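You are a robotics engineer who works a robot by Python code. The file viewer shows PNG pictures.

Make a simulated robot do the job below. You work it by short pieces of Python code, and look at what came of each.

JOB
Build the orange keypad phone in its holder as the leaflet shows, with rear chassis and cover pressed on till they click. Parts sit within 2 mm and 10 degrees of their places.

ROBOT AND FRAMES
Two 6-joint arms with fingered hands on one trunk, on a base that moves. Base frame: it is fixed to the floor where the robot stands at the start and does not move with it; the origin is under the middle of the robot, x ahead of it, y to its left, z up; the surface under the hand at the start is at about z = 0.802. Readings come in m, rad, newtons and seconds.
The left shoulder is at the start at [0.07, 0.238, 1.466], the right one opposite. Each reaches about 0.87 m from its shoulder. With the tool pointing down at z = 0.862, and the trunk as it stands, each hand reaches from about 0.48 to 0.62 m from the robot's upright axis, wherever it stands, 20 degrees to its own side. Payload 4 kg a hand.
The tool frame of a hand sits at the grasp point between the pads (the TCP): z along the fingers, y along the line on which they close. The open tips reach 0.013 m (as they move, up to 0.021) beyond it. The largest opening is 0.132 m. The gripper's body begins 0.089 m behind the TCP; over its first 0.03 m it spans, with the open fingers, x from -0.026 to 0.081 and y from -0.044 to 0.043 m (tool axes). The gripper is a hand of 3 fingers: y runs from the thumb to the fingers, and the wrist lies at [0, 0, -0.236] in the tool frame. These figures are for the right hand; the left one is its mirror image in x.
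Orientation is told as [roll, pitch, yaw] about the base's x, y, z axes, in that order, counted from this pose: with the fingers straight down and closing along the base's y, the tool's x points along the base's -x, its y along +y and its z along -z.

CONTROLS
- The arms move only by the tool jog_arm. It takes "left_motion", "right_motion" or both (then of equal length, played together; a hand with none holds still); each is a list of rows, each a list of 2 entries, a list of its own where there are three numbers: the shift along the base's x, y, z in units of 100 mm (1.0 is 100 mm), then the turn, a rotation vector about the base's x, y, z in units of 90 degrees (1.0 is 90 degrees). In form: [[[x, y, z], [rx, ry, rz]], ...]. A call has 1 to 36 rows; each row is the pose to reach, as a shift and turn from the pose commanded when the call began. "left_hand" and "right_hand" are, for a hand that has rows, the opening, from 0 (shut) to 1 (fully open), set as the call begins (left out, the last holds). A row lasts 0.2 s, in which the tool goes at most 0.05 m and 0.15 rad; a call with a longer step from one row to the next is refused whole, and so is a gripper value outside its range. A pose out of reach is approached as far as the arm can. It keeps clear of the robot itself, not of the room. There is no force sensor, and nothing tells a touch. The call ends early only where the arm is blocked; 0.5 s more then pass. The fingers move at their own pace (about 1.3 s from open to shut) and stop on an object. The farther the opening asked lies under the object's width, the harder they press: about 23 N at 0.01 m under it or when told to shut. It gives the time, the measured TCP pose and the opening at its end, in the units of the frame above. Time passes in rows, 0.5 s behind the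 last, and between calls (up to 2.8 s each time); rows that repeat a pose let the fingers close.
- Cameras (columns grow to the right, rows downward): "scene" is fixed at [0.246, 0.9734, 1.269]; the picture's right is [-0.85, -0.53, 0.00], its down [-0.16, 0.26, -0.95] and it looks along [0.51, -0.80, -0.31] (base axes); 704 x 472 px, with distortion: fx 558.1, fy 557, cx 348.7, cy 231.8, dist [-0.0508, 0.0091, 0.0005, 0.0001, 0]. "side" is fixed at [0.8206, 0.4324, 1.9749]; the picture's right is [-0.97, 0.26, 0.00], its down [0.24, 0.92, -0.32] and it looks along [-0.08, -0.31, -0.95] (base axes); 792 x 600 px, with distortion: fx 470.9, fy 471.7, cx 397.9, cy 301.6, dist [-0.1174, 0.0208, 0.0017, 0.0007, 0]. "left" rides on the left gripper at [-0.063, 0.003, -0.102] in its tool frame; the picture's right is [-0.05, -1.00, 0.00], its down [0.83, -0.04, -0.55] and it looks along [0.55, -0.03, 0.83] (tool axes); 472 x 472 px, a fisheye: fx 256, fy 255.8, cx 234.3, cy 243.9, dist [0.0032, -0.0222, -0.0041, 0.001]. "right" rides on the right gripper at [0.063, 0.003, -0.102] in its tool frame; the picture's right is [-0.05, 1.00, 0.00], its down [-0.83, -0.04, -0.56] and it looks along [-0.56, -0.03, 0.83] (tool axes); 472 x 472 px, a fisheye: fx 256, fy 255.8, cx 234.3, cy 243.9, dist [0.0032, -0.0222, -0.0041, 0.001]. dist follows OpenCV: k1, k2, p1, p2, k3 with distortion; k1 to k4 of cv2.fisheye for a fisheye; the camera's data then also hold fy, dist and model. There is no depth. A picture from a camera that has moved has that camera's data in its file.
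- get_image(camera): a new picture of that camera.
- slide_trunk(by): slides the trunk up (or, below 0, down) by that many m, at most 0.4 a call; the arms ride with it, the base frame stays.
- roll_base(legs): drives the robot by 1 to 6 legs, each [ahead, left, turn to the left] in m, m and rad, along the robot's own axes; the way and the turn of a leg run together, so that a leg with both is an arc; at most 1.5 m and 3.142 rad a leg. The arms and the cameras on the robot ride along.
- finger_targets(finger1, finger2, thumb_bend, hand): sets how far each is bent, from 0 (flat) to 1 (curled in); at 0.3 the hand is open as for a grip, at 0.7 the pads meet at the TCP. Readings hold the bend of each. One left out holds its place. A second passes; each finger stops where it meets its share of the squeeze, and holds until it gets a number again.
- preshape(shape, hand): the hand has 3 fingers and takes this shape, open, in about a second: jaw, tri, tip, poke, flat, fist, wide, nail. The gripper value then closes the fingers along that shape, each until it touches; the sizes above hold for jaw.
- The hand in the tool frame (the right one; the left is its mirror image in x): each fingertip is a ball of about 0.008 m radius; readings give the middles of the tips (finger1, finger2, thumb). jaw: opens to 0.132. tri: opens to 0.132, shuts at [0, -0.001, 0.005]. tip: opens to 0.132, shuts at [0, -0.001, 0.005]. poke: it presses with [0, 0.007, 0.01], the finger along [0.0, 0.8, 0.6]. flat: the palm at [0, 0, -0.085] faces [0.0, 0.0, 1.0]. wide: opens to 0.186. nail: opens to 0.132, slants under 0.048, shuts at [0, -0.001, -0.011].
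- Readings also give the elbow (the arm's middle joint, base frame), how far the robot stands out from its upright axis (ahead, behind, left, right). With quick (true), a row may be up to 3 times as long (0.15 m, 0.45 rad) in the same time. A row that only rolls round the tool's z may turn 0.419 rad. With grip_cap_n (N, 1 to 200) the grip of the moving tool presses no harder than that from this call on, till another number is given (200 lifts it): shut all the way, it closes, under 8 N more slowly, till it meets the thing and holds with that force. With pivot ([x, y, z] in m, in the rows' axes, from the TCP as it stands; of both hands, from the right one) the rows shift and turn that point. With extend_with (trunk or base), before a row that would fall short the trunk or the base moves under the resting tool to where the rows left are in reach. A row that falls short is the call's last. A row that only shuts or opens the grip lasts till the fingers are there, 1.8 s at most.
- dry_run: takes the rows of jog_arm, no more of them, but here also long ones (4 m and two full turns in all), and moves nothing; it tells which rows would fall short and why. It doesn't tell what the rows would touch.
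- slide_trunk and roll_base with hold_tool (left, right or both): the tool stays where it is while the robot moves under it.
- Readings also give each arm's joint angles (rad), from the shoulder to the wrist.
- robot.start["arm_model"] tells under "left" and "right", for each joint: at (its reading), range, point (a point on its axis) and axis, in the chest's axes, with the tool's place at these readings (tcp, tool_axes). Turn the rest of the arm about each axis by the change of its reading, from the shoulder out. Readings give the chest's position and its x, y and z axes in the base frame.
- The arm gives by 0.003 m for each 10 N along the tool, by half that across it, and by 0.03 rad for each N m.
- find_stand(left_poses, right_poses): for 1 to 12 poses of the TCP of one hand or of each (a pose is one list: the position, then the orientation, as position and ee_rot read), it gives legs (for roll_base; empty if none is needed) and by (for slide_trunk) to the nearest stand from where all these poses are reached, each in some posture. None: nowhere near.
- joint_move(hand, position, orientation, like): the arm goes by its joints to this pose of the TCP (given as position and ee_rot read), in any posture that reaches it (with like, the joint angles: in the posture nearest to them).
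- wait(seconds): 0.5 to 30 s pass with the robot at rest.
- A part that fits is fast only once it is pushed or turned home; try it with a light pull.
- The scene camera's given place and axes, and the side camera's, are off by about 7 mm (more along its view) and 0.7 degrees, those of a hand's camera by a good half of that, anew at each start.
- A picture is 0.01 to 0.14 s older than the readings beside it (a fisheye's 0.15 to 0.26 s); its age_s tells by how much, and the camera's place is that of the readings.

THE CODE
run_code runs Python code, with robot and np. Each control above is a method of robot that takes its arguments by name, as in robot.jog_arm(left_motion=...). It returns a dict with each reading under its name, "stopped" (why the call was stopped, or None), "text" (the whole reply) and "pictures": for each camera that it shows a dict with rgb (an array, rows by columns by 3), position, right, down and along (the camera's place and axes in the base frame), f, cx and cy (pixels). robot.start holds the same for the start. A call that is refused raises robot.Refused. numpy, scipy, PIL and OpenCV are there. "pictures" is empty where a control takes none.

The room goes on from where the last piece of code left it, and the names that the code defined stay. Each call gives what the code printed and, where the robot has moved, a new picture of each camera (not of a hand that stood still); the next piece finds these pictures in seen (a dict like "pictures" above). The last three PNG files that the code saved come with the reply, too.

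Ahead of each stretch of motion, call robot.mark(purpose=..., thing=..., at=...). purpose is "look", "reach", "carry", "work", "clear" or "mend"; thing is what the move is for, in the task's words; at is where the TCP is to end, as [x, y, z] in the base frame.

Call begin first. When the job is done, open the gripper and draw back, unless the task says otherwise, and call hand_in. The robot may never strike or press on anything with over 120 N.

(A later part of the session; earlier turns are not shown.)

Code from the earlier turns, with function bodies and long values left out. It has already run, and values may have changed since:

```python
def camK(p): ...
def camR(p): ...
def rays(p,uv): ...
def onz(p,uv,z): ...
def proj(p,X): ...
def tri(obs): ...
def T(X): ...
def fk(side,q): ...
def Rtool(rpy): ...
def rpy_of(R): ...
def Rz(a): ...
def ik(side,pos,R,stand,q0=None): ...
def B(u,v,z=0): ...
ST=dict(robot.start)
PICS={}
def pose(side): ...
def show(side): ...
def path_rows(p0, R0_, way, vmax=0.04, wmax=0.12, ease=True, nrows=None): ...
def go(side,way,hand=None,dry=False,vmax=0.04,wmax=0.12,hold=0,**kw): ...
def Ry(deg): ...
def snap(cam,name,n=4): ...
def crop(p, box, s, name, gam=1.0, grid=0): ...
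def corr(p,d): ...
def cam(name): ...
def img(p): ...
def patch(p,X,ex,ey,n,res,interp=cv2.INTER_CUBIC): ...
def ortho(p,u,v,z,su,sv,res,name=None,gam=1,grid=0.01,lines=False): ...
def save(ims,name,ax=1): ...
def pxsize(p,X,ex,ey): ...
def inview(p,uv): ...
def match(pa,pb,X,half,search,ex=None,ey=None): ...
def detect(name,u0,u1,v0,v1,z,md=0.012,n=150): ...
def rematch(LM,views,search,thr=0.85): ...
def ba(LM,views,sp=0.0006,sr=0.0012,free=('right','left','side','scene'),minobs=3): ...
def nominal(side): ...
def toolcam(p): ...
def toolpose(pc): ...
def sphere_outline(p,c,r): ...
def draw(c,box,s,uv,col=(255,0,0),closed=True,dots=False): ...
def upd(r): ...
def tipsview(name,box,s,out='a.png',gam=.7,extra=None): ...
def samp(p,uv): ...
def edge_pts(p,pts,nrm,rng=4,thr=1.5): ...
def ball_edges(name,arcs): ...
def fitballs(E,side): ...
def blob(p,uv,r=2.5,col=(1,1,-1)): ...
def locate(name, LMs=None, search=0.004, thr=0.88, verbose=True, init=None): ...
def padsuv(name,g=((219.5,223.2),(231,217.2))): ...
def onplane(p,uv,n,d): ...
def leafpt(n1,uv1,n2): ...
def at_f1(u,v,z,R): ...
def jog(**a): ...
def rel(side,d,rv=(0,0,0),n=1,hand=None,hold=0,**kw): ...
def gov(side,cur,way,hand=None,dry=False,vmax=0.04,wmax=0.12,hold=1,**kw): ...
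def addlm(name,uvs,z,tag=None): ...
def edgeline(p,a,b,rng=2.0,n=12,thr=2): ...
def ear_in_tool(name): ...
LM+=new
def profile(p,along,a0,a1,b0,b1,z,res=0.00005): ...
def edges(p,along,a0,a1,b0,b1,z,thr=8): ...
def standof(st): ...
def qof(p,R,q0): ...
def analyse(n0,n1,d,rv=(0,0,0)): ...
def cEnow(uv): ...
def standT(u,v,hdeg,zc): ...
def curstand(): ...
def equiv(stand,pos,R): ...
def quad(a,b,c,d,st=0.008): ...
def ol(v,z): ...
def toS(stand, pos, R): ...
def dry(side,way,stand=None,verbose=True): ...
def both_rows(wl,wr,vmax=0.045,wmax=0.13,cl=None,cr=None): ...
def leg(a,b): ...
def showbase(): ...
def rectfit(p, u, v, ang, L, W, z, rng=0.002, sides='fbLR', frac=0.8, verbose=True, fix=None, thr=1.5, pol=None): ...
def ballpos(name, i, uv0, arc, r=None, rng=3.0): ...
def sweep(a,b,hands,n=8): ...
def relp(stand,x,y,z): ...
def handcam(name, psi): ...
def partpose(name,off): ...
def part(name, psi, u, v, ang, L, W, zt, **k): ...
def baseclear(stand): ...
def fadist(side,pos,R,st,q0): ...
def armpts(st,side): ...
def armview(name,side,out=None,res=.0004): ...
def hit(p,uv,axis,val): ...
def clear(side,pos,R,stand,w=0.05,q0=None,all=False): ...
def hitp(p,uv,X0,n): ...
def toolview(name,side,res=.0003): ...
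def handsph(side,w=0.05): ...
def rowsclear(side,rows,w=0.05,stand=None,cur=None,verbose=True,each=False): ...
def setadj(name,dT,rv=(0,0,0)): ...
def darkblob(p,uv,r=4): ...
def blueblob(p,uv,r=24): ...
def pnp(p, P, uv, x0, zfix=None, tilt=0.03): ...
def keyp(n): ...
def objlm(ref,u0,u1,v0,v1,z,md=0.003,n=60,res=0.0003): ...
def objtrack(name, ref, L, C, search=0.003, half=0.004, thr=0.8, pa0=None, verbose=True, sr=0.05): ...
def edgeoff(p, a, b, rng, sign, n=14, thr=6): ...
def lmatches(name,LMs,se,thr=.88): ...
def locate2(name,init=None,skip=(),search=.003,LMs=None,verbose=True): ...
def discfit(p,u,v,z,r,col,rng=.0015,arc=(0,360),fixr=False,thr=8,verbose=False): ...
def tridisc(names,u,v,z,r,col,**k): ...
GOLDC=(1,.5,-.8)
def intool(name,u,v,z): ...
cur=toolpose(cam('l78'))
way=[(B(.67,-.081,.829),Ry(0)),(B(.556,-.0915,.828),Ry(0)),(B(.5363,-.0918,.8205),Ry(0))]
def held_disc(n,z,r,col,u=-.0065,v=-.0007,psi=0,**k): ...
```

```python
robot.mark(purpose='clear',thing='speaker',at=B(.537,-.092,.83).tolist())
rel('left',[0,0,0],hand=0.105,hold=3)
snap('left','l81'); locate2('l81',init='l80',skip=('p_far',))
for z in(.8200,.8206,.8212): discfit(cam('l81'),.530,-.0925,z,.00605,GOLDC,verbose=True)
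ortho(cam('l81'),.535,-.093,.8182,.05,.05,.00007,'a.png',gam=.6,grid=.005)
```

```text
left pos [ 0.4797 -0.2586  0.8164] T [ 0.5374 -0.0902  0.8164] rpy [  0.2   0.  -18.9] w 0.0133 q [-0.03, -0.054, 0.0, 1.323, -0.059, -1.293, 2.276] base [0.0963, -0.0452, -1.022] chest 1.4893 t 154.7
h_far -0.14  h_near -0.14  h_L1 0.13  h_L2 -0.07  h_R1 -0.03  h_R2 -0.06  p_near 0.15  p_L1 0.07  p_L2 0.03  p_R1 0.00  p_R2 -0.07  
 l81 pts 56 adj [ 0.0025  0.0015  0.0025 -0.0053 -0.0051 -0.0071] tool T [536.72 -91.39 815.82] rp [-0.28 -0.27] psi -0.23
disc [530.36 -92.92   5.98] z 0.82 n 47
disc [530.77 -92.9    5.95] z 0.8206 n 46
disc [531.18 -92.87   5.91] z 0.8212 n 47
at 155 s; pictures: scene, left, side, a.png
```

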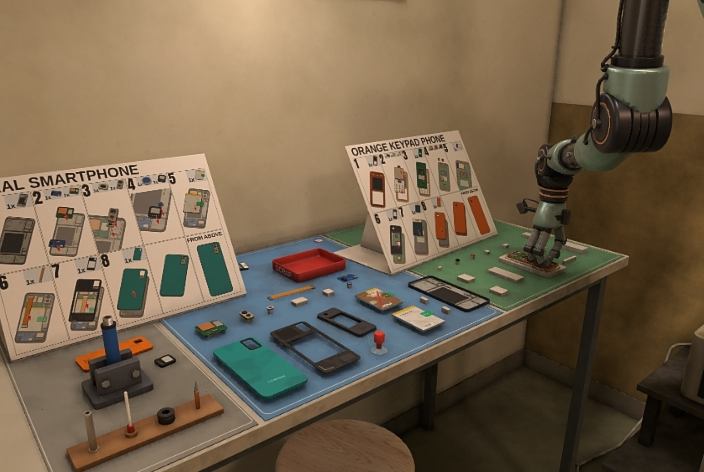

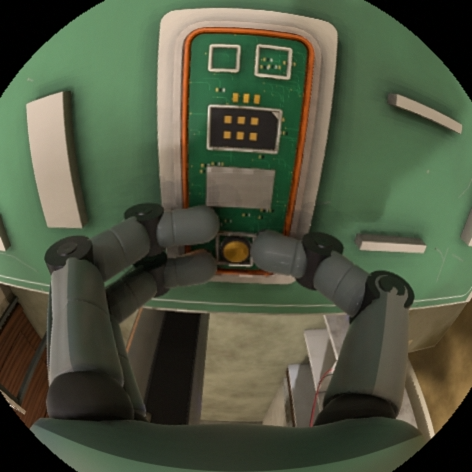

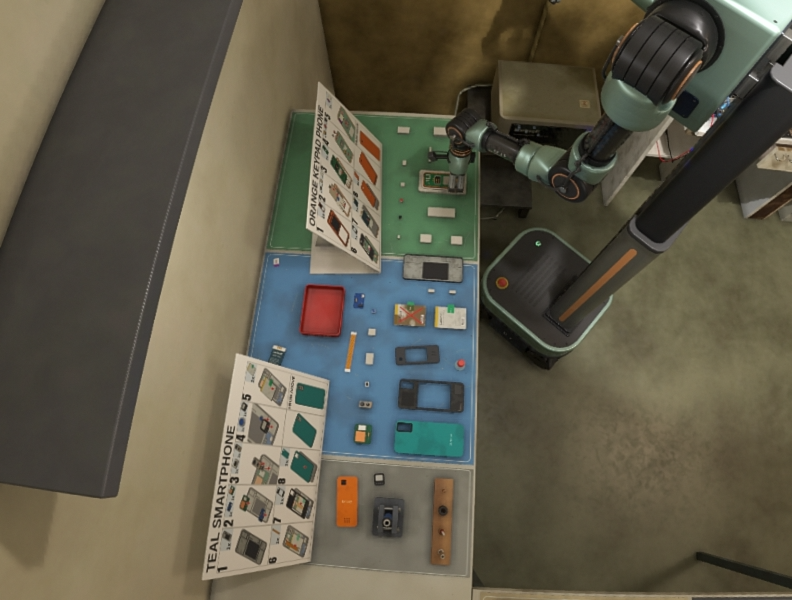

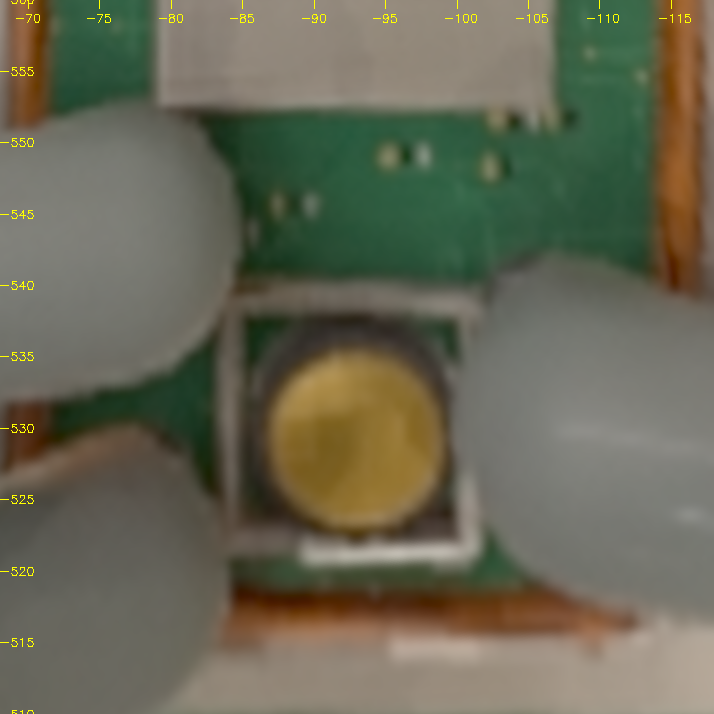

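```python
for l in LM:
    t=T(l['X'])
    if (abs(t[0]-.53)<.012 and abs(t[1]+.093)<.012) or (abs(t[0]-.687)<.012 and abs(t[1]+.079)<.012): l['gone']=True
cur=toolpose(cam('l81'))
robot.mark(purpose='reach',thing='motor',at=B(.6925,-.0235,.805).tolist())
way=[(cur[0]+[0,0,.011],cur[1]),(B(.565,-.08,.834),Ry(0)),(B(.672,-.031,.832),Ry(0)),(B(.6925,-.0235,.820),Ry(0))]
gov('left',cur,way,vmax=.03,hold=3); print(ST['left_fingertips'])
snap('left','l82'); locate2('l82',init='l78',search=.004)
REDC=(1,-1,-.3)
MO=tridisc(['l82','l74','l69','l70','l47','r3b','r5','r31','l78','l61'],.6865,-.0238,.8105,.0041,(.3,-1,-.7))
crop(PICS['l82'],(175,195,305,295),7,'a.png',gam=.6,grid=10)
```

```text
left pos [ 0.6487 -0.2426  0.8207] T [ 0.6923 -0.0206  0.8207] rpy [  0.5   0.4 -18.4] w 0.0133 q [0.281, 0.241, 0.0, 0.902, 0.244, -1.21, 2.114] base [0.0963, -0.0452, -1.022] chest 1.4895 t 157.0
[[-0.0126, 0.0155, -0.0107], [0.0121, 0.0146, -0.0097], [0.0009, -0.0158, -0.0121]]
h_far 0.10  h_L1 0.12  h_L2 -0.09  h_R2 -0.03  p_near -0.04  p_R2 -0.47  
 l82 pts 37 adj [ 0.0009 -0.0019  0.0021 -0.0004 -0.0017 -0.0015] tool T [693.18 -22.89 819.24] rp [0.35 0.49] psi 0.31
  l82 [686.07 -23.27   3.87] 46 cam [ 0.756 -0.021  0.921]
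  l69 [687.18 -23.57   4.03] 22 cam [0.635 0.009 0.924]
  l47 [687.39 -23.     3.76] 43 cam [0.555 0.012 0.967]
  r3b [687.3  -24.04   3.7 ] 34 cam [0.592 0.091 1.003]
  l78 [686.08 -23.11   3.83] 22 cam [ 0.754 -0.076  0.927]
[686.69 -23.25 811.44] [[0.0, -0.0], [-0.1, 0.1], [-0.2, -0.5], [0.2, -0.2], [-0.5, -0.1]]
at 157 s; pictures: scene, left, side, a.png
```

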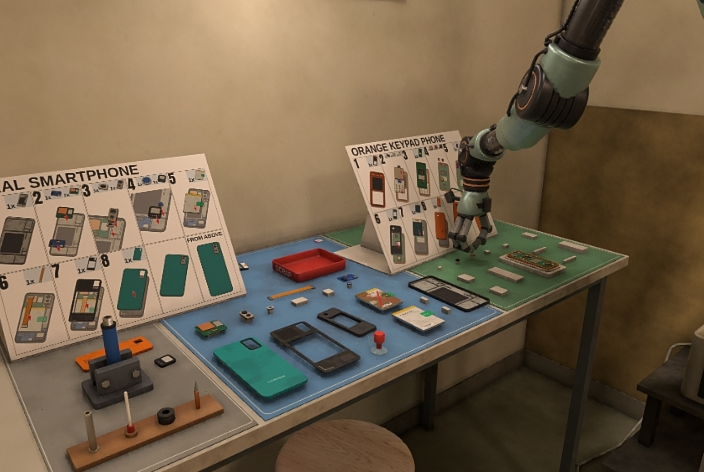

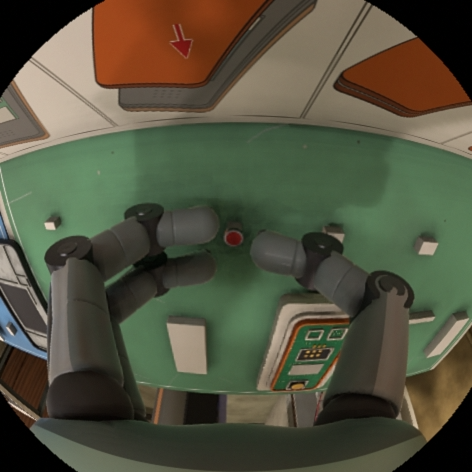

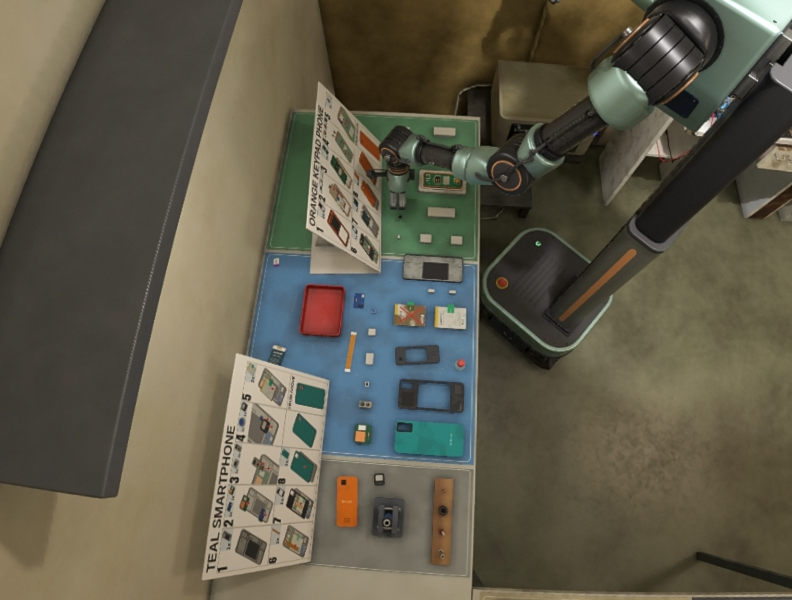

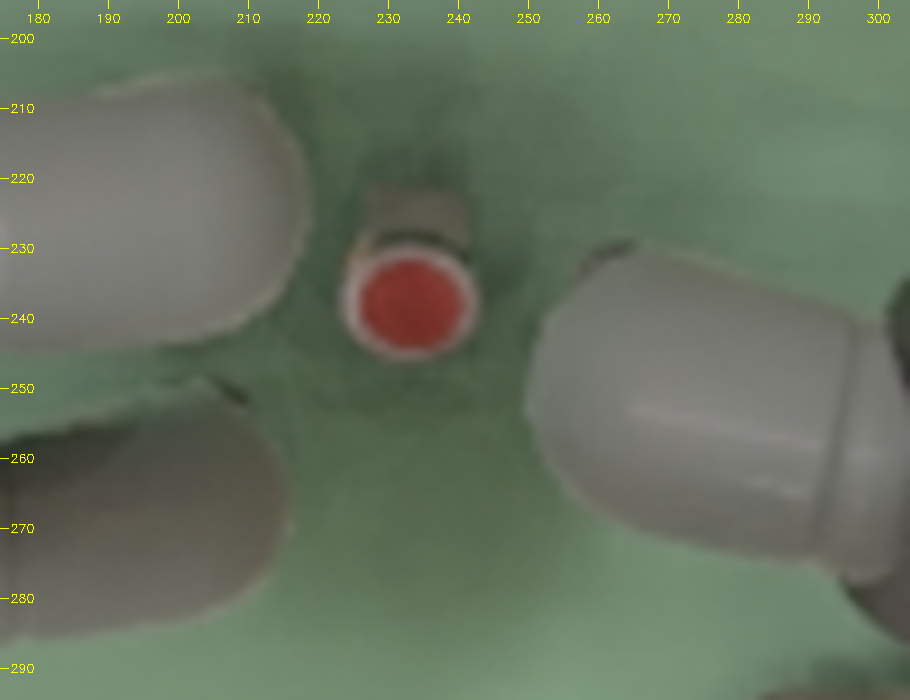

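```python
cur=toolpose(cam('l82'))
gov('left',cur,[(B(.6926,-.0228,.812),Ry(0)),(B(.6925,-.0228,.8061),Ry(0))],vmax=.007,hold=3); print(ST['left_fingertips'])
snap('left','l83'); locate2('l83',init='l82')
MOC=(.3,-1,-.7)
d=discfit(cam('l83'),.6867,-.0233,.8114,.0039,MOC,verbose=True); intool('l83',d[0][0],d[0][1],.8114)
save([crop(PICS[n],(175,195,305,295),4,None,gam=.6,grid=10) for n in('l82','l83')],'a.png')
```

```text
left pos [ 0.647  -0.245   0.8077] T [ 0.6914 -0.0234  0.8077] rpy [  0.1  -0.2 -18.9] w 0.0133 q [0.293, 0.23, 0.0, 0.843, 0.241, -1.15, 2.094] base [0.0963, -0.0452, -1.022] chest 1.4895 t 158.5
[[-0.0126, 0.0155, -0.0107], [0.0121, 0.0146, -0.0097], [0.0009, -0.0158, -0.0121]]
h_far 0.17  h_near 0.43  h_L1 0.16  h_L2 -0.09  p_near -0.17  
 l83 pts 32 adj [ 0.0017 -0.0003  0.0034 -0.0017 -0.0013 -0.0039] tool T [691.72 -24.42 806.73] rp [-0.05 -0.19] psi -0.29
disc [686.53 -23.39   3.87] z 0.8114 n 38
in tool [ 5.18  1.   -4.69]
at 159 s; pictures: scene, left, side, a.png
```

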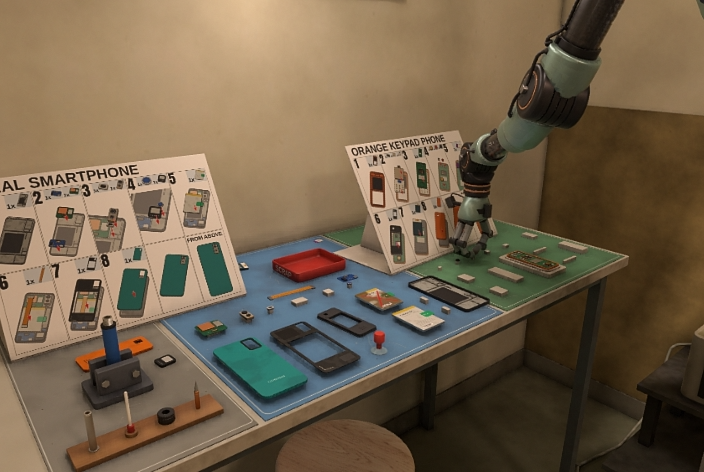

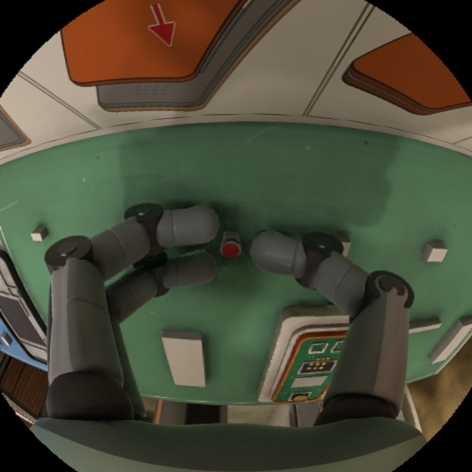

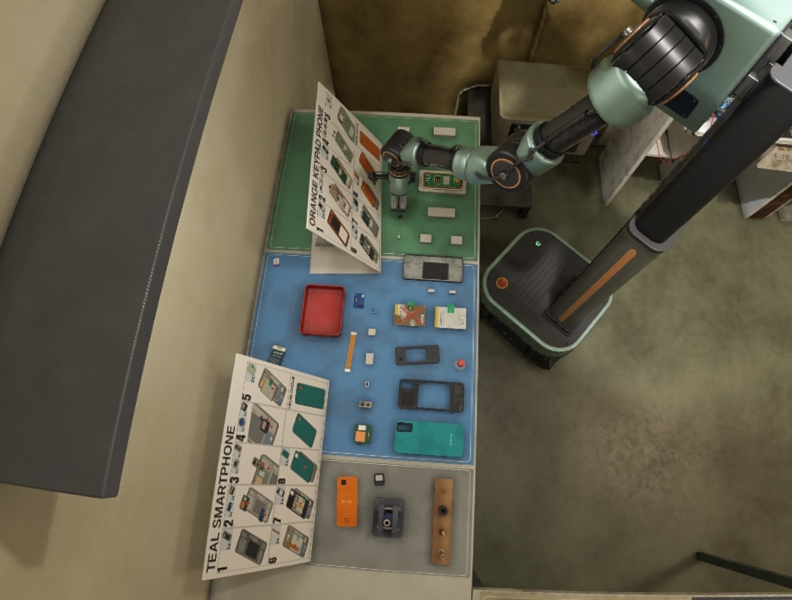

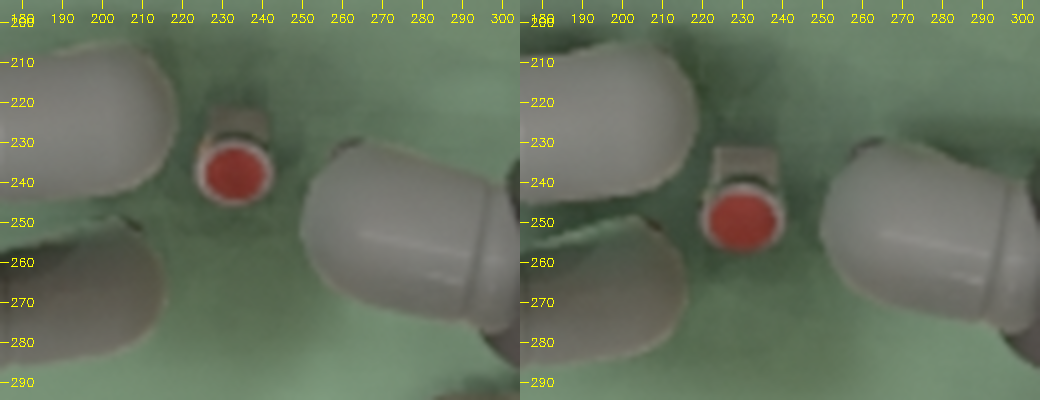

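```python
rel('left',B(.0009,.0014,-.0005),hold=2)
snap('left','l84'); locate2('l84',init='l83')
d=discfit(cam('l84'),.6866,-.0233,.8114,.0039,MOC,verbose=True); o=intool('l84',d[0][0],d[0][1],.8114)
if abs(o[0]-6.1)<.9 and abs(o[1]+.4)<1.0 and -5.9<o[2]<-4.5:
    rel('left',[0,0,0],hand=0.0,hold=6,grip_cap_n=3); print(ST['left_fingertips'])
    snap('left','l85'); locate2('l85',init='l84')
    d=discfit(cam('l85'),.6866,-.0233,.8114,.0039,MOC,verbose=True); o=intool('l85',d[0][0],d[0][1],.8114)
    save([crop(PICS[n],(175,195,305,295),4,None,gam=.6,grid=10) for n in('l84','l85')],'a.png')
```

```text
left pos [ 0.6496 -0.2432  0.8086] T [ 0.6933 -0.0209  0.8086] rpy [  0.1  -0.1 -18.9] w 0.0133 q [0.295, 0.234, 0.0, 0.838, 0.244, -1.148, 2.091] base [0.0963, -0.0452, -1.022] chest 1.4895 t 159.2
h_far 0.02  h_L1 0.13  h_L2 -0.03  p_near -0.02  
 l84 pts 29 adj [ 0.0027 -0.001   0.0031  0.0021  0.0008 -0.002 ] tool T [692.72 -22.72 806.33] rp [-0.04  0.01] psi -0.29
disc [686.76 -23.42   3.85] z 0.8114 n 40
in tool [ 5.96 -0.73 -5.07]
left pos [ 0.6496 -0.2433  0.8088] T [ 0.6934 -0.021   0.8088] rpy [  0.1  -0.2 -18.9] w 0.0002 q [0.295, 0.234, 0.0, 0.84, 0.244, -1.148, 2.091] base [0.0963, -0.0452, -1.022] chest 1.4895 t 161.2
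[[-0.012, 0.0061, -0.0129], [0.0118, 0.0094, -0.0103], [-0.0002, -0.0098, -0.0107]]
h_far 0.14  h_L1 0.16  h_L2 -0.10  p_near -0.10  
 l85 pts 30 adj [ 0.0024 -0.001   0.003   0.0009 -0.0002 -0.0017] tool T [692.84 -22.66 806.59] rp [-0.07 -0.07] psi -0.26
disc [686.17 -23.37   4.21] z 0.8114 n 21
in tool [ 6.66 -0.75 -4.82]
at 161 s; pictures: scene, left, side, a.png
```

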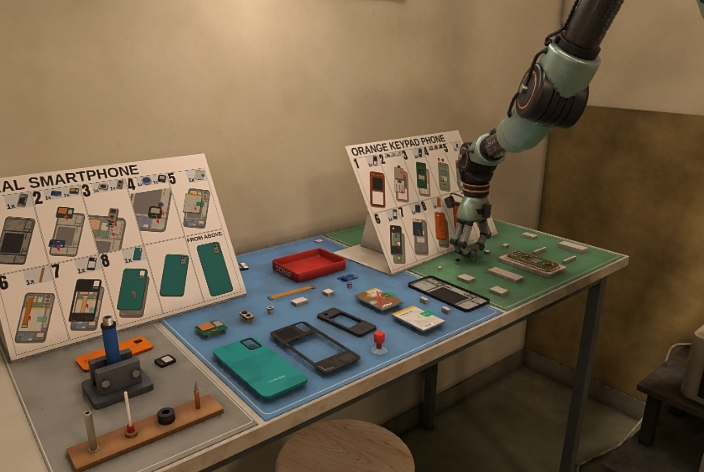

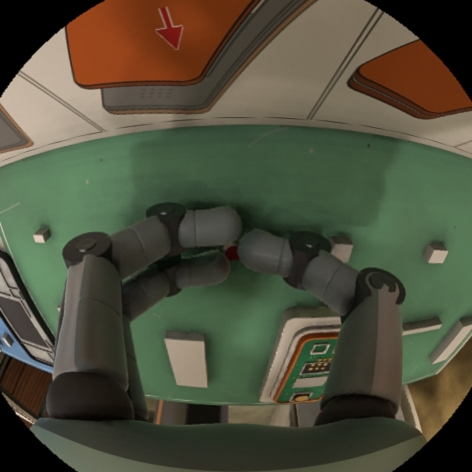

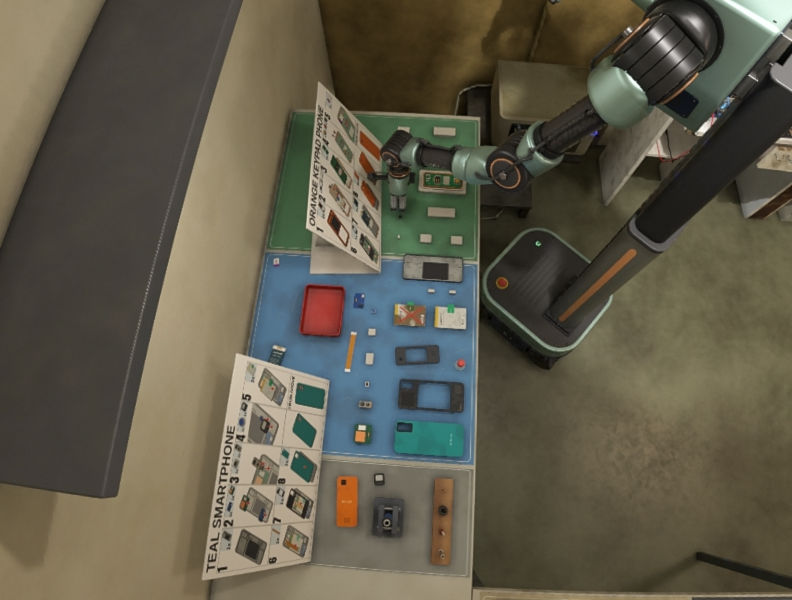

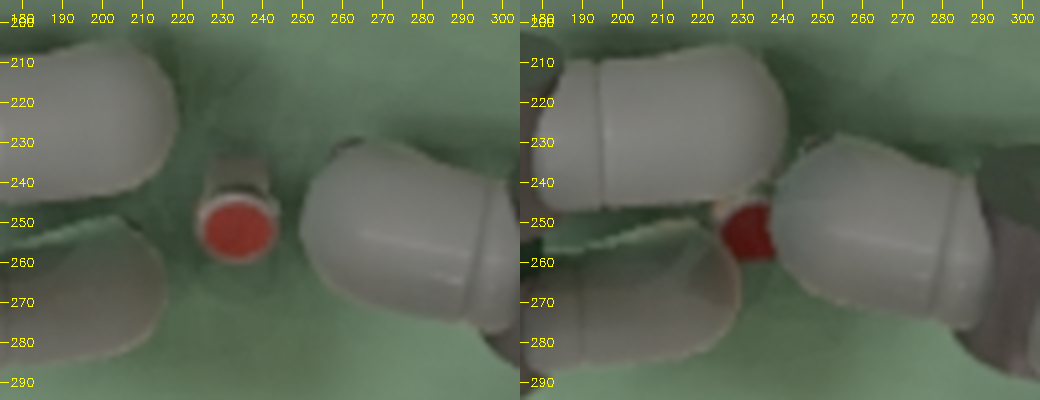

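```python
robot.mark(purpose='carry',thing='motor',at=B(.6208,-.1015,.816).tolist())
rel('left',[0,0,.018],n=3,hold=2); print(ST['left_fingertips'])
snap('left','l86'); locate2('l86',init='l85')
save([ortho(handcam(n,0),-.006,-.0005,.005,.02,.02,.00005,None,gam=.55,grid=.002) for n in('l84','l85','l86')],'a.png')
```

```text
left pos [ 0.6483 -0.2422  0.8261] T [ 0.6918 -0.0204  0.8261] rpy [  0.1  -0.2 -18.9] w 0.0002 q [0.248, 0.244, 0.0, 0.965, 0.25, -1.227, 2.115] base [0.0963, -0.0452, -1.022] chest 1.4895 t 162.3
[[-0.012, 0.0061, -0.0129], [0.0118, 0.0094, -0.0103], [0.0001, -0.0108, -0.0115]]
h_far -0.06  h_L1 0.05  h_L2 -0.13  h_R2 0.16  p_near -0.02  p_R2 -0.68  
 l86 pts 38 adj [ 0.002  -0.002   0.0031  0.0036 -0.0009 -0.0035] tool T [691.31 -23.21 824.45] rp [-0.08  0.01] psi -0.27
at 162 s; pictures: scene, left, side, a.png
```

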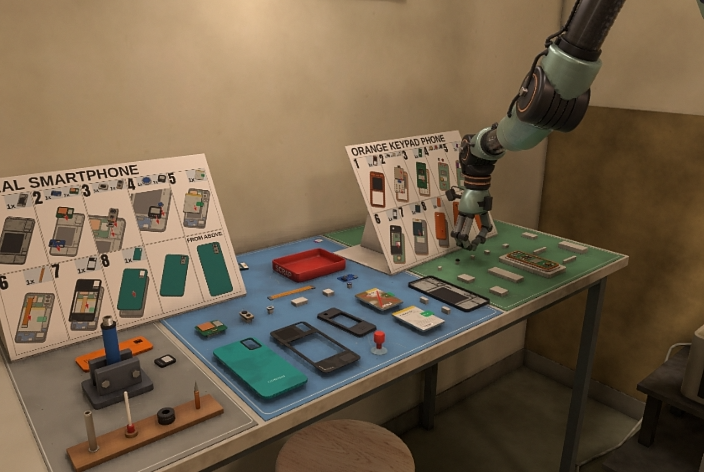

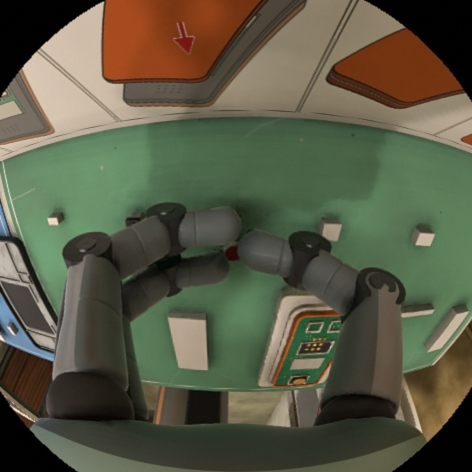

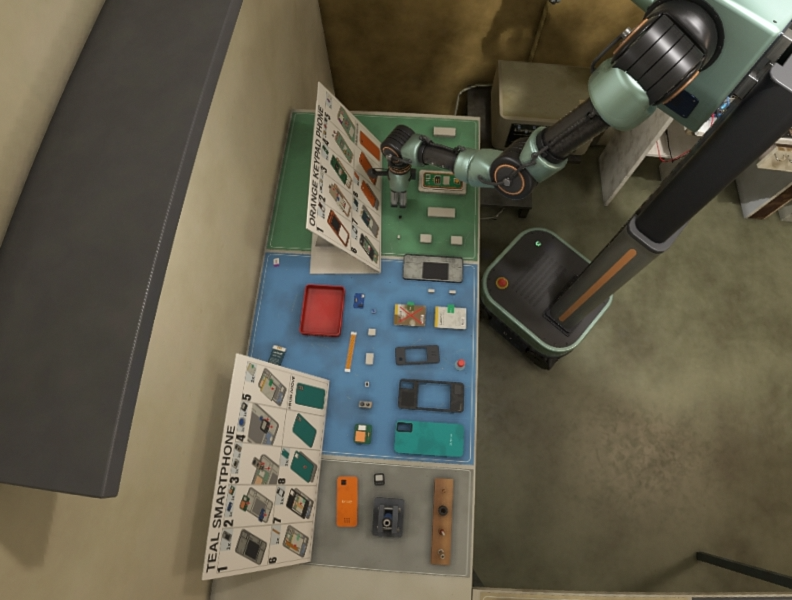

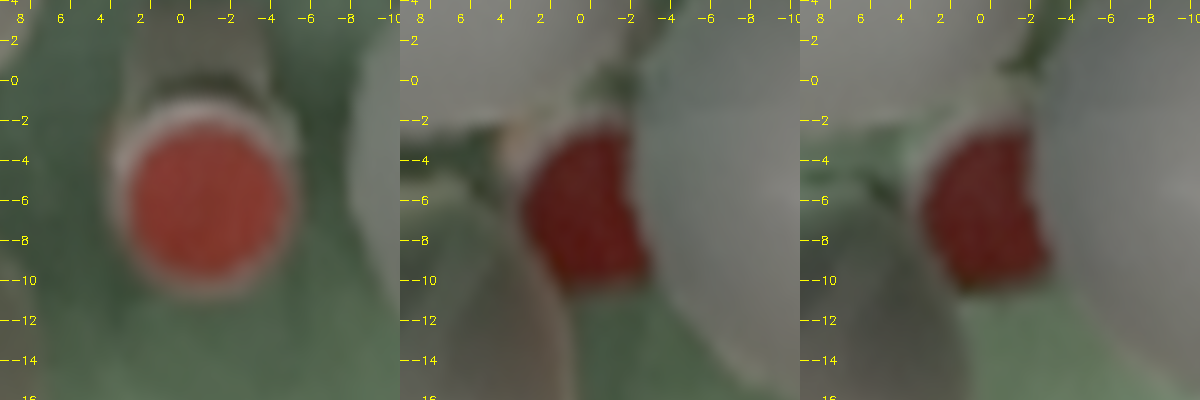

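```python
def framec(n,u,v,w,z=.8182):
    p=cam(n); eu=edges(p,'u',u-w/2-.0012,u+w/2+.0012,v-.002,v+.002,z,thr=60); ev=edges(p,'v',v-w/2-.0012,v+w/2+.0012,u-.004,u-.002,z,thr=60)
    print(n,'u',[float(a) for a,b in eu],'v',[float(a) for a,b in ev])
for n in('l79','l81'): framec(n,.6143,-.1025,.0135); framec(n,.6143,-.0845,.0115)
for l in LM:
    t=T(l['X'])
    if abs(t[0]-.687)<.012 and abs(t[1]+.0235)<.012: l['gone']=True
cur=toolpose(cam('l86'))
way=[(B(.68,-.035,.828),Ry(0)),(B(.63,-.092,.827),Ry(0)),(B(.6205,-.1020,.8205),Ry(0))]
gov('left',cur,way,vmax=.025,hold=3)
snap('left','l87'); locate2('l87',init='l74',skip=('p_far',))
def held_motor(n):
    d=discfit(handcam(n,0),-.00625,-.00055,.0049,.0039,MOC,arc=(0,100),fixr=True,rng=.001)[0]; d2=discfit(handcam(n,0),-.00625,-.00055,.0049,.0039,MOC,arc=(20,200),fixr=True,rng=.001)[0]; print((d*1e3).round(2),(d2*1e3).round(2))
    tp,tR=toolpose(cam(n)); X=T(tp+tR@(Ry(0).T@B(d2[0],d2[1],.0049))); print('part at',(X*1e3).round(2)); return X
held_motor('l87')
save([ortho(cam('l87'),.612,-.097,.8182,.04,.05,.00007,None,gam=.6,grid=.005),ortho(handcam('l87',0),-.006,-.0005,.0049,.02,.02,.000035,None,gam=.55,grid=.002)],'a.png')
```

```text
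l79 u [607.3, 608.35, 611.15, 612.55, 619.3, 620.65] v [-109.0, -107.8, -105.15, -104.35, -103.65, -102.8, -101.15, -100.1, -98.45, -97.55, -96.45, -95.6]
l79 u [608.4, 609.7, 618.4, 619.8] v [-89.9, -88.7, -79.85, -78.6]
l81 u [607.3, 608.55, 611.1, 612.55, 613.85, 619.35, 620.65] v [-109.0, -107.55, -105.2, -104.4, -103.7, -102.9, -101.05, -100.0, -98.45, -97.55, -96.7, -95.6]
l81 u [608.4, 609.6, 618.6, 619.7] v [-90.0, -88.8, -79.75, -78.5]
left pos [ 0.5566 -0.2957  0.8209] T [ 0.6222 -0.1006  0.8209] rpy [  0.3  -0.3 -18.3] w 0.0002 q [0.202, 0.04, 0.0, 1.061, 0.031, -1.262, 2.251] base [0.0964, -0.0452, -1.022] chest 1.4895 t 164.2
h_far -0.10  h_near 0.30  h_L2 0.06  h_R1 -0.04  h_R2 -0.29  p_near -0.38  p_L2 -0.25  p_R1 0.04  p_R2 -0.00  
 l87 pts 41 adj [ 0.0022 -0.0016  0.0017 -0.0017 -0.0033 -0.005 ] tool T [ 621.49 -101.82  820.72] rp [ 0.15 -0.54] psi 0.17
[-6.13 -0.74  3.9 ] [-6.29 -0.54  3.9 ]
part at [ 615.16 -102.39  825.56]
at 164 s; pictures: scene, left, side, a.png
```

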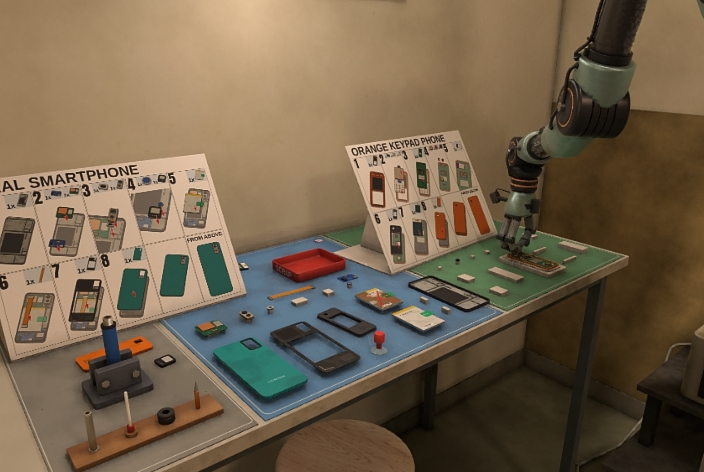

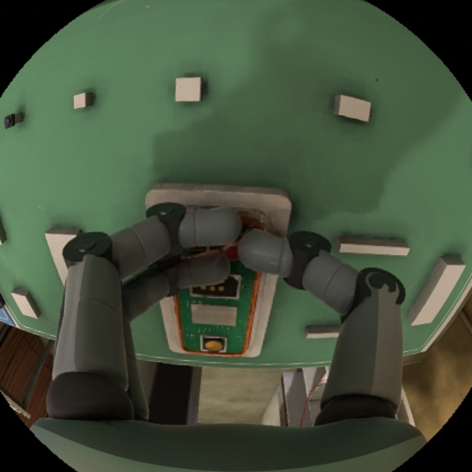

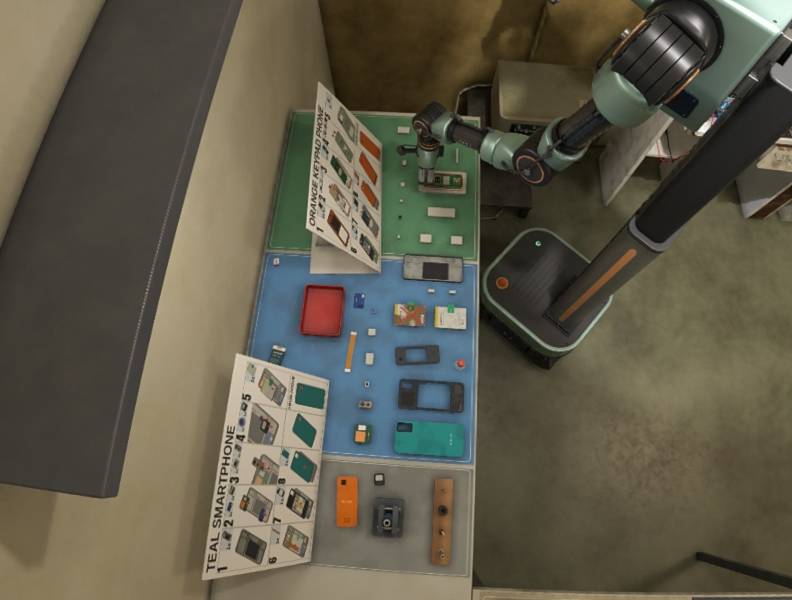

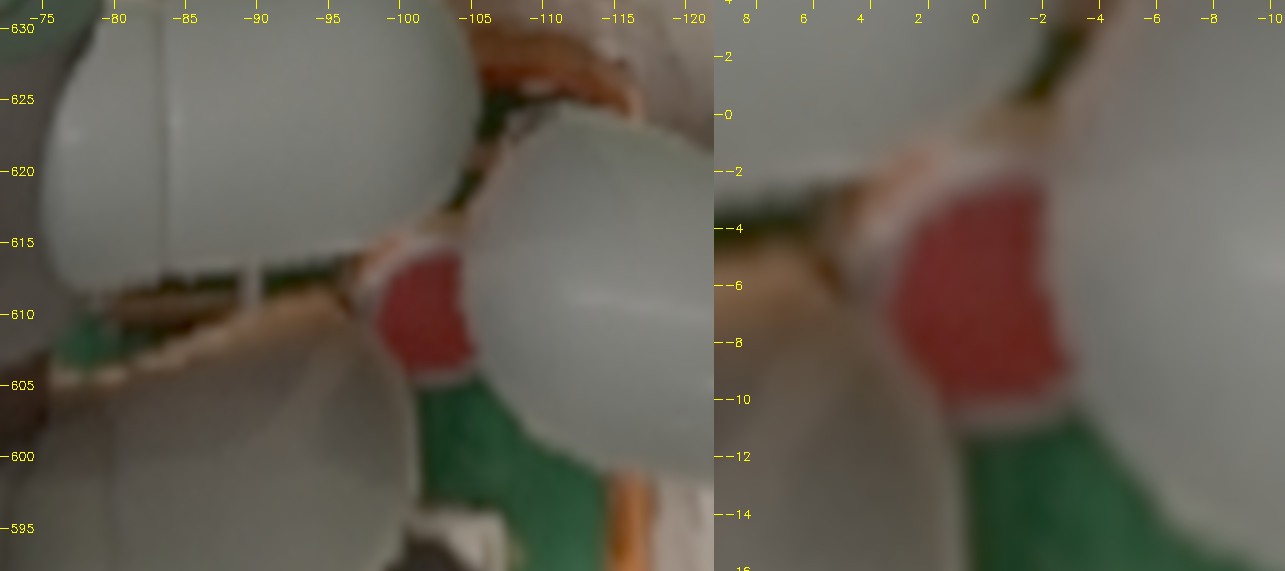

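```python
rel('left',B(-.0010,.0002,-.0031),hold=2)
snap('left','l88'); locate2('l88',init='l87',skip=('p_far',)); X=held_motor('l88')
```

```text
left pos [ 0.5557 -0.2943  0.8182] T [ 0.6209 -0.0995  0.8182] rpy [  0.3  -0.3 -18.3] w 0.0002 q [0.204, 0.04, 0.0, 1.051, 0.031, -1.251, 2.251] base [0.0963, -0.0452, -1.022] chest 1.4895 t 164.9
h_far -0.13  h_near 0.13  h_L2 0.06  h_R1 -0.15  h_R2 -0.21  p_L2 -0.18  p_R1 -0.07  p_R2 -0.02  
 l88 pts 42 adj [ 0.0031  0.0006  0.0019 -0.0063 -0.0017 -0.0041] tool T [ 620.54 -101.06  817.74] rp [ 0.2  -0.67] psi 0.22
[-6.34 -0.46  3.9 ] [-6.34 -0.45  3.9 ]
part at [ 614.14 -101.55  822.56]
at 165 s; pictures: scene, left, side
```

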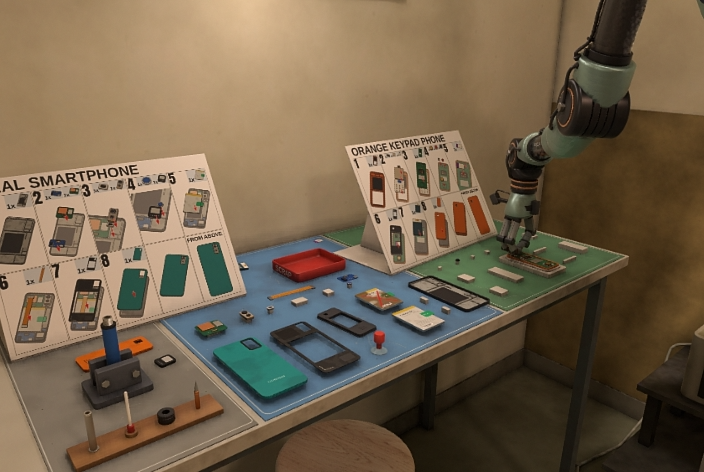

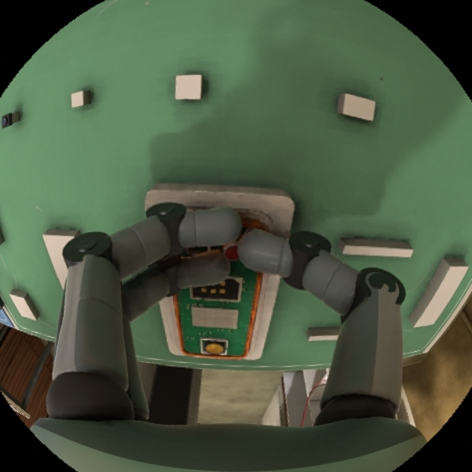

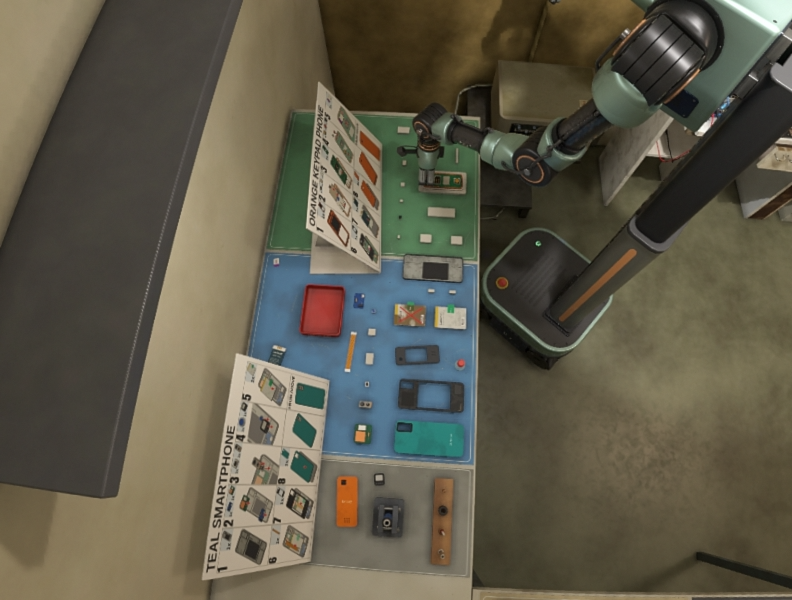

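```python
rel('left',B(0,-.0005,-.0020),hold=2)
snap('left','l89'); locate2('l89',init='l88',skip=('p_far',)); X=held_motor('l89')
save([ortho(cam('l89'),.612,-.097,.8182,.04,.05,.00007,None,gam=.6,grid=.005),ortho(handcam('l89',0),-.006,-.0005,.0049,.02,.02,.000035,None,gam=.55,grid=.002)],'a.png')
```

```text
left pos [ 0.5554 -0.2951  0.8172] T [ 0.6209 -0.1004  0.8172] rpy [  0.2  -0.5 -18.4] w 0.0 q [0.211, 0.04, 0.0, 1.035, 0.03, -1.241, 2.251] base [0.0963, -0.0452, -1.022] chest 1.49 t 165.6
h_far -0.14  h_near 0.42  h_L2 0.10  h_R1 -0.21  h_R2 -0.20  p_near -0.42  p_L2 -0.07  p_R1 -0.08  p_R2 0.00  
 l89 pts 41 adj [ 0.0007  0.0009  0.0018 -0.0038 -0.0026 -0.0039] tool T [ 620.67 -101.73  816.2 ] rp [ 0.13 -0.68] psi 0.28
[-6.33 -0.39  3.9 ] [-6.44 -0.18  3.9 ]
part at [ 614.17 -101.95  821.03]
at 166 s; pictures: scene, side, a.png
```

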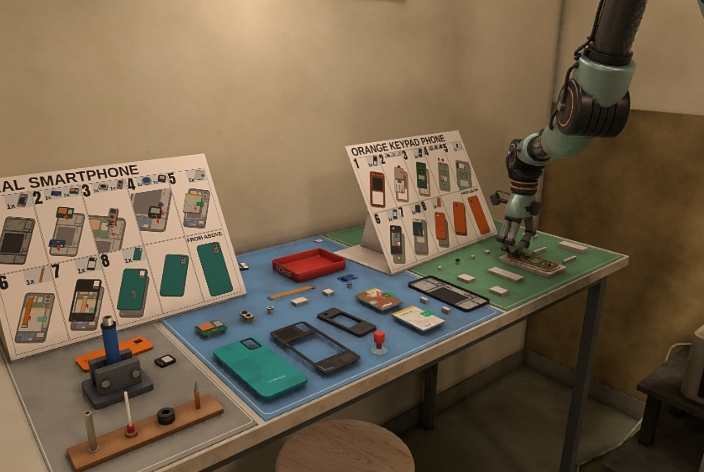

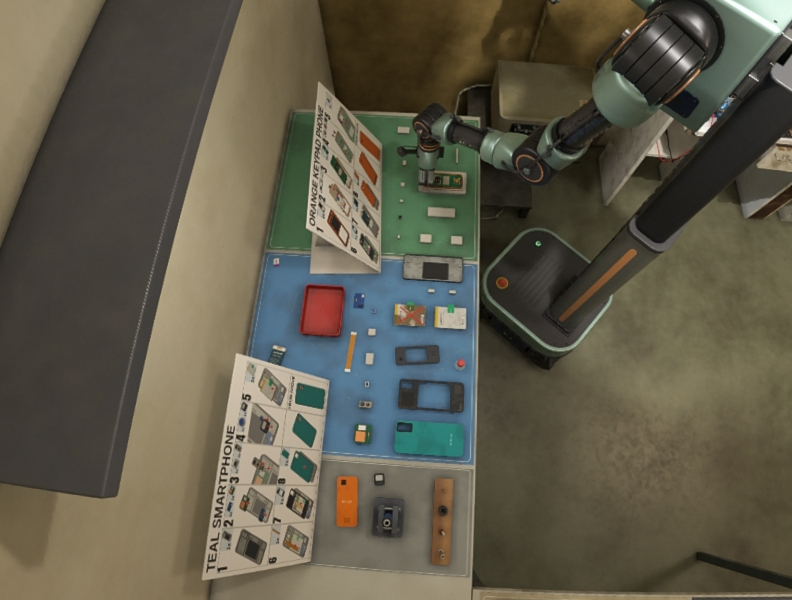

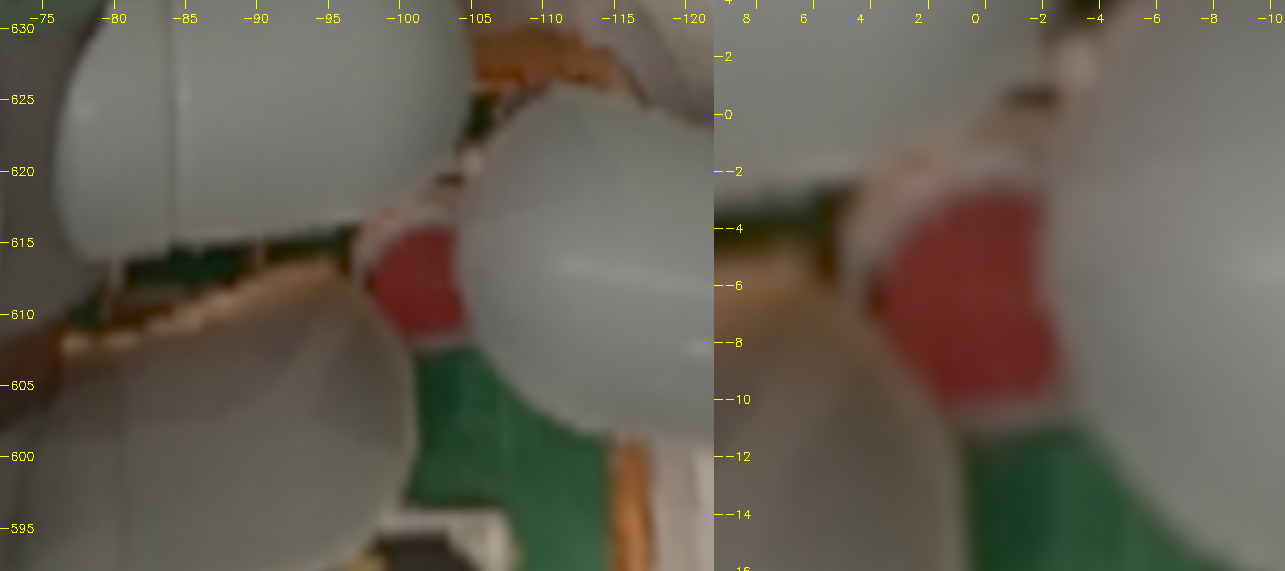

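```python
robot.mark(purpose='clear',thing='motor',at=B(.6207,-.1017,.83).tolist())
rel('left',[0,0,0],hand=0.085,hold=3)
snap('left','l90'); locate2('l90',init='l89',skip=('p_far',))
for z in(.8190,.8195): discfit(cam('l90'),.614,-.1022,z,.0039,MOC,verbose=True)
save([ortho(cam('l90'),.612,-.097,.8182,.04,.05,.00006,None,gam=.6,grid=.005)],'a.png')
save([ortho(cam(n),.687,.031,.811,.022,.022,.00007,None,gam=.6,grid=.005) for n in('l87','l90','l47','l78')],'b.png')
```

```text
left pos [ 0.5549 -0.2954  0.8168] T [ 0.6205 -0.1008  0.8168] rpy [  0.3  -0.3 -18.4] w 0.0117 q [0.211, 0.038, 0.0, 1.035, 0.03, -1.243, 2.251] base [0.0963, -0.0452, -1.022] chest 1.4899 t 167.2
h_far -0.20  h_near 0.37  h_L2 0.05  h_R1 -0.09  h_R2 -0.11  p_near -0.34  p_L2 -0.16  p_R1 0.15  p_R2 0.09  
 l90 pts 44 adj [ 0.0012  0.0009  0.0019 -0.0031 -0.0012 -0.0047] tool T [ 620.27 -102.41  815.83] rp [ 0.24 -0.57] psi 0.22
disc [ 614.39 -102.24    3.86] z 0.819 n 38
disc [ 614.73 -102.21    3.84] z 0.8195 n 36
at 167 s; pictures: scene, left, side, a.png, b.png
```

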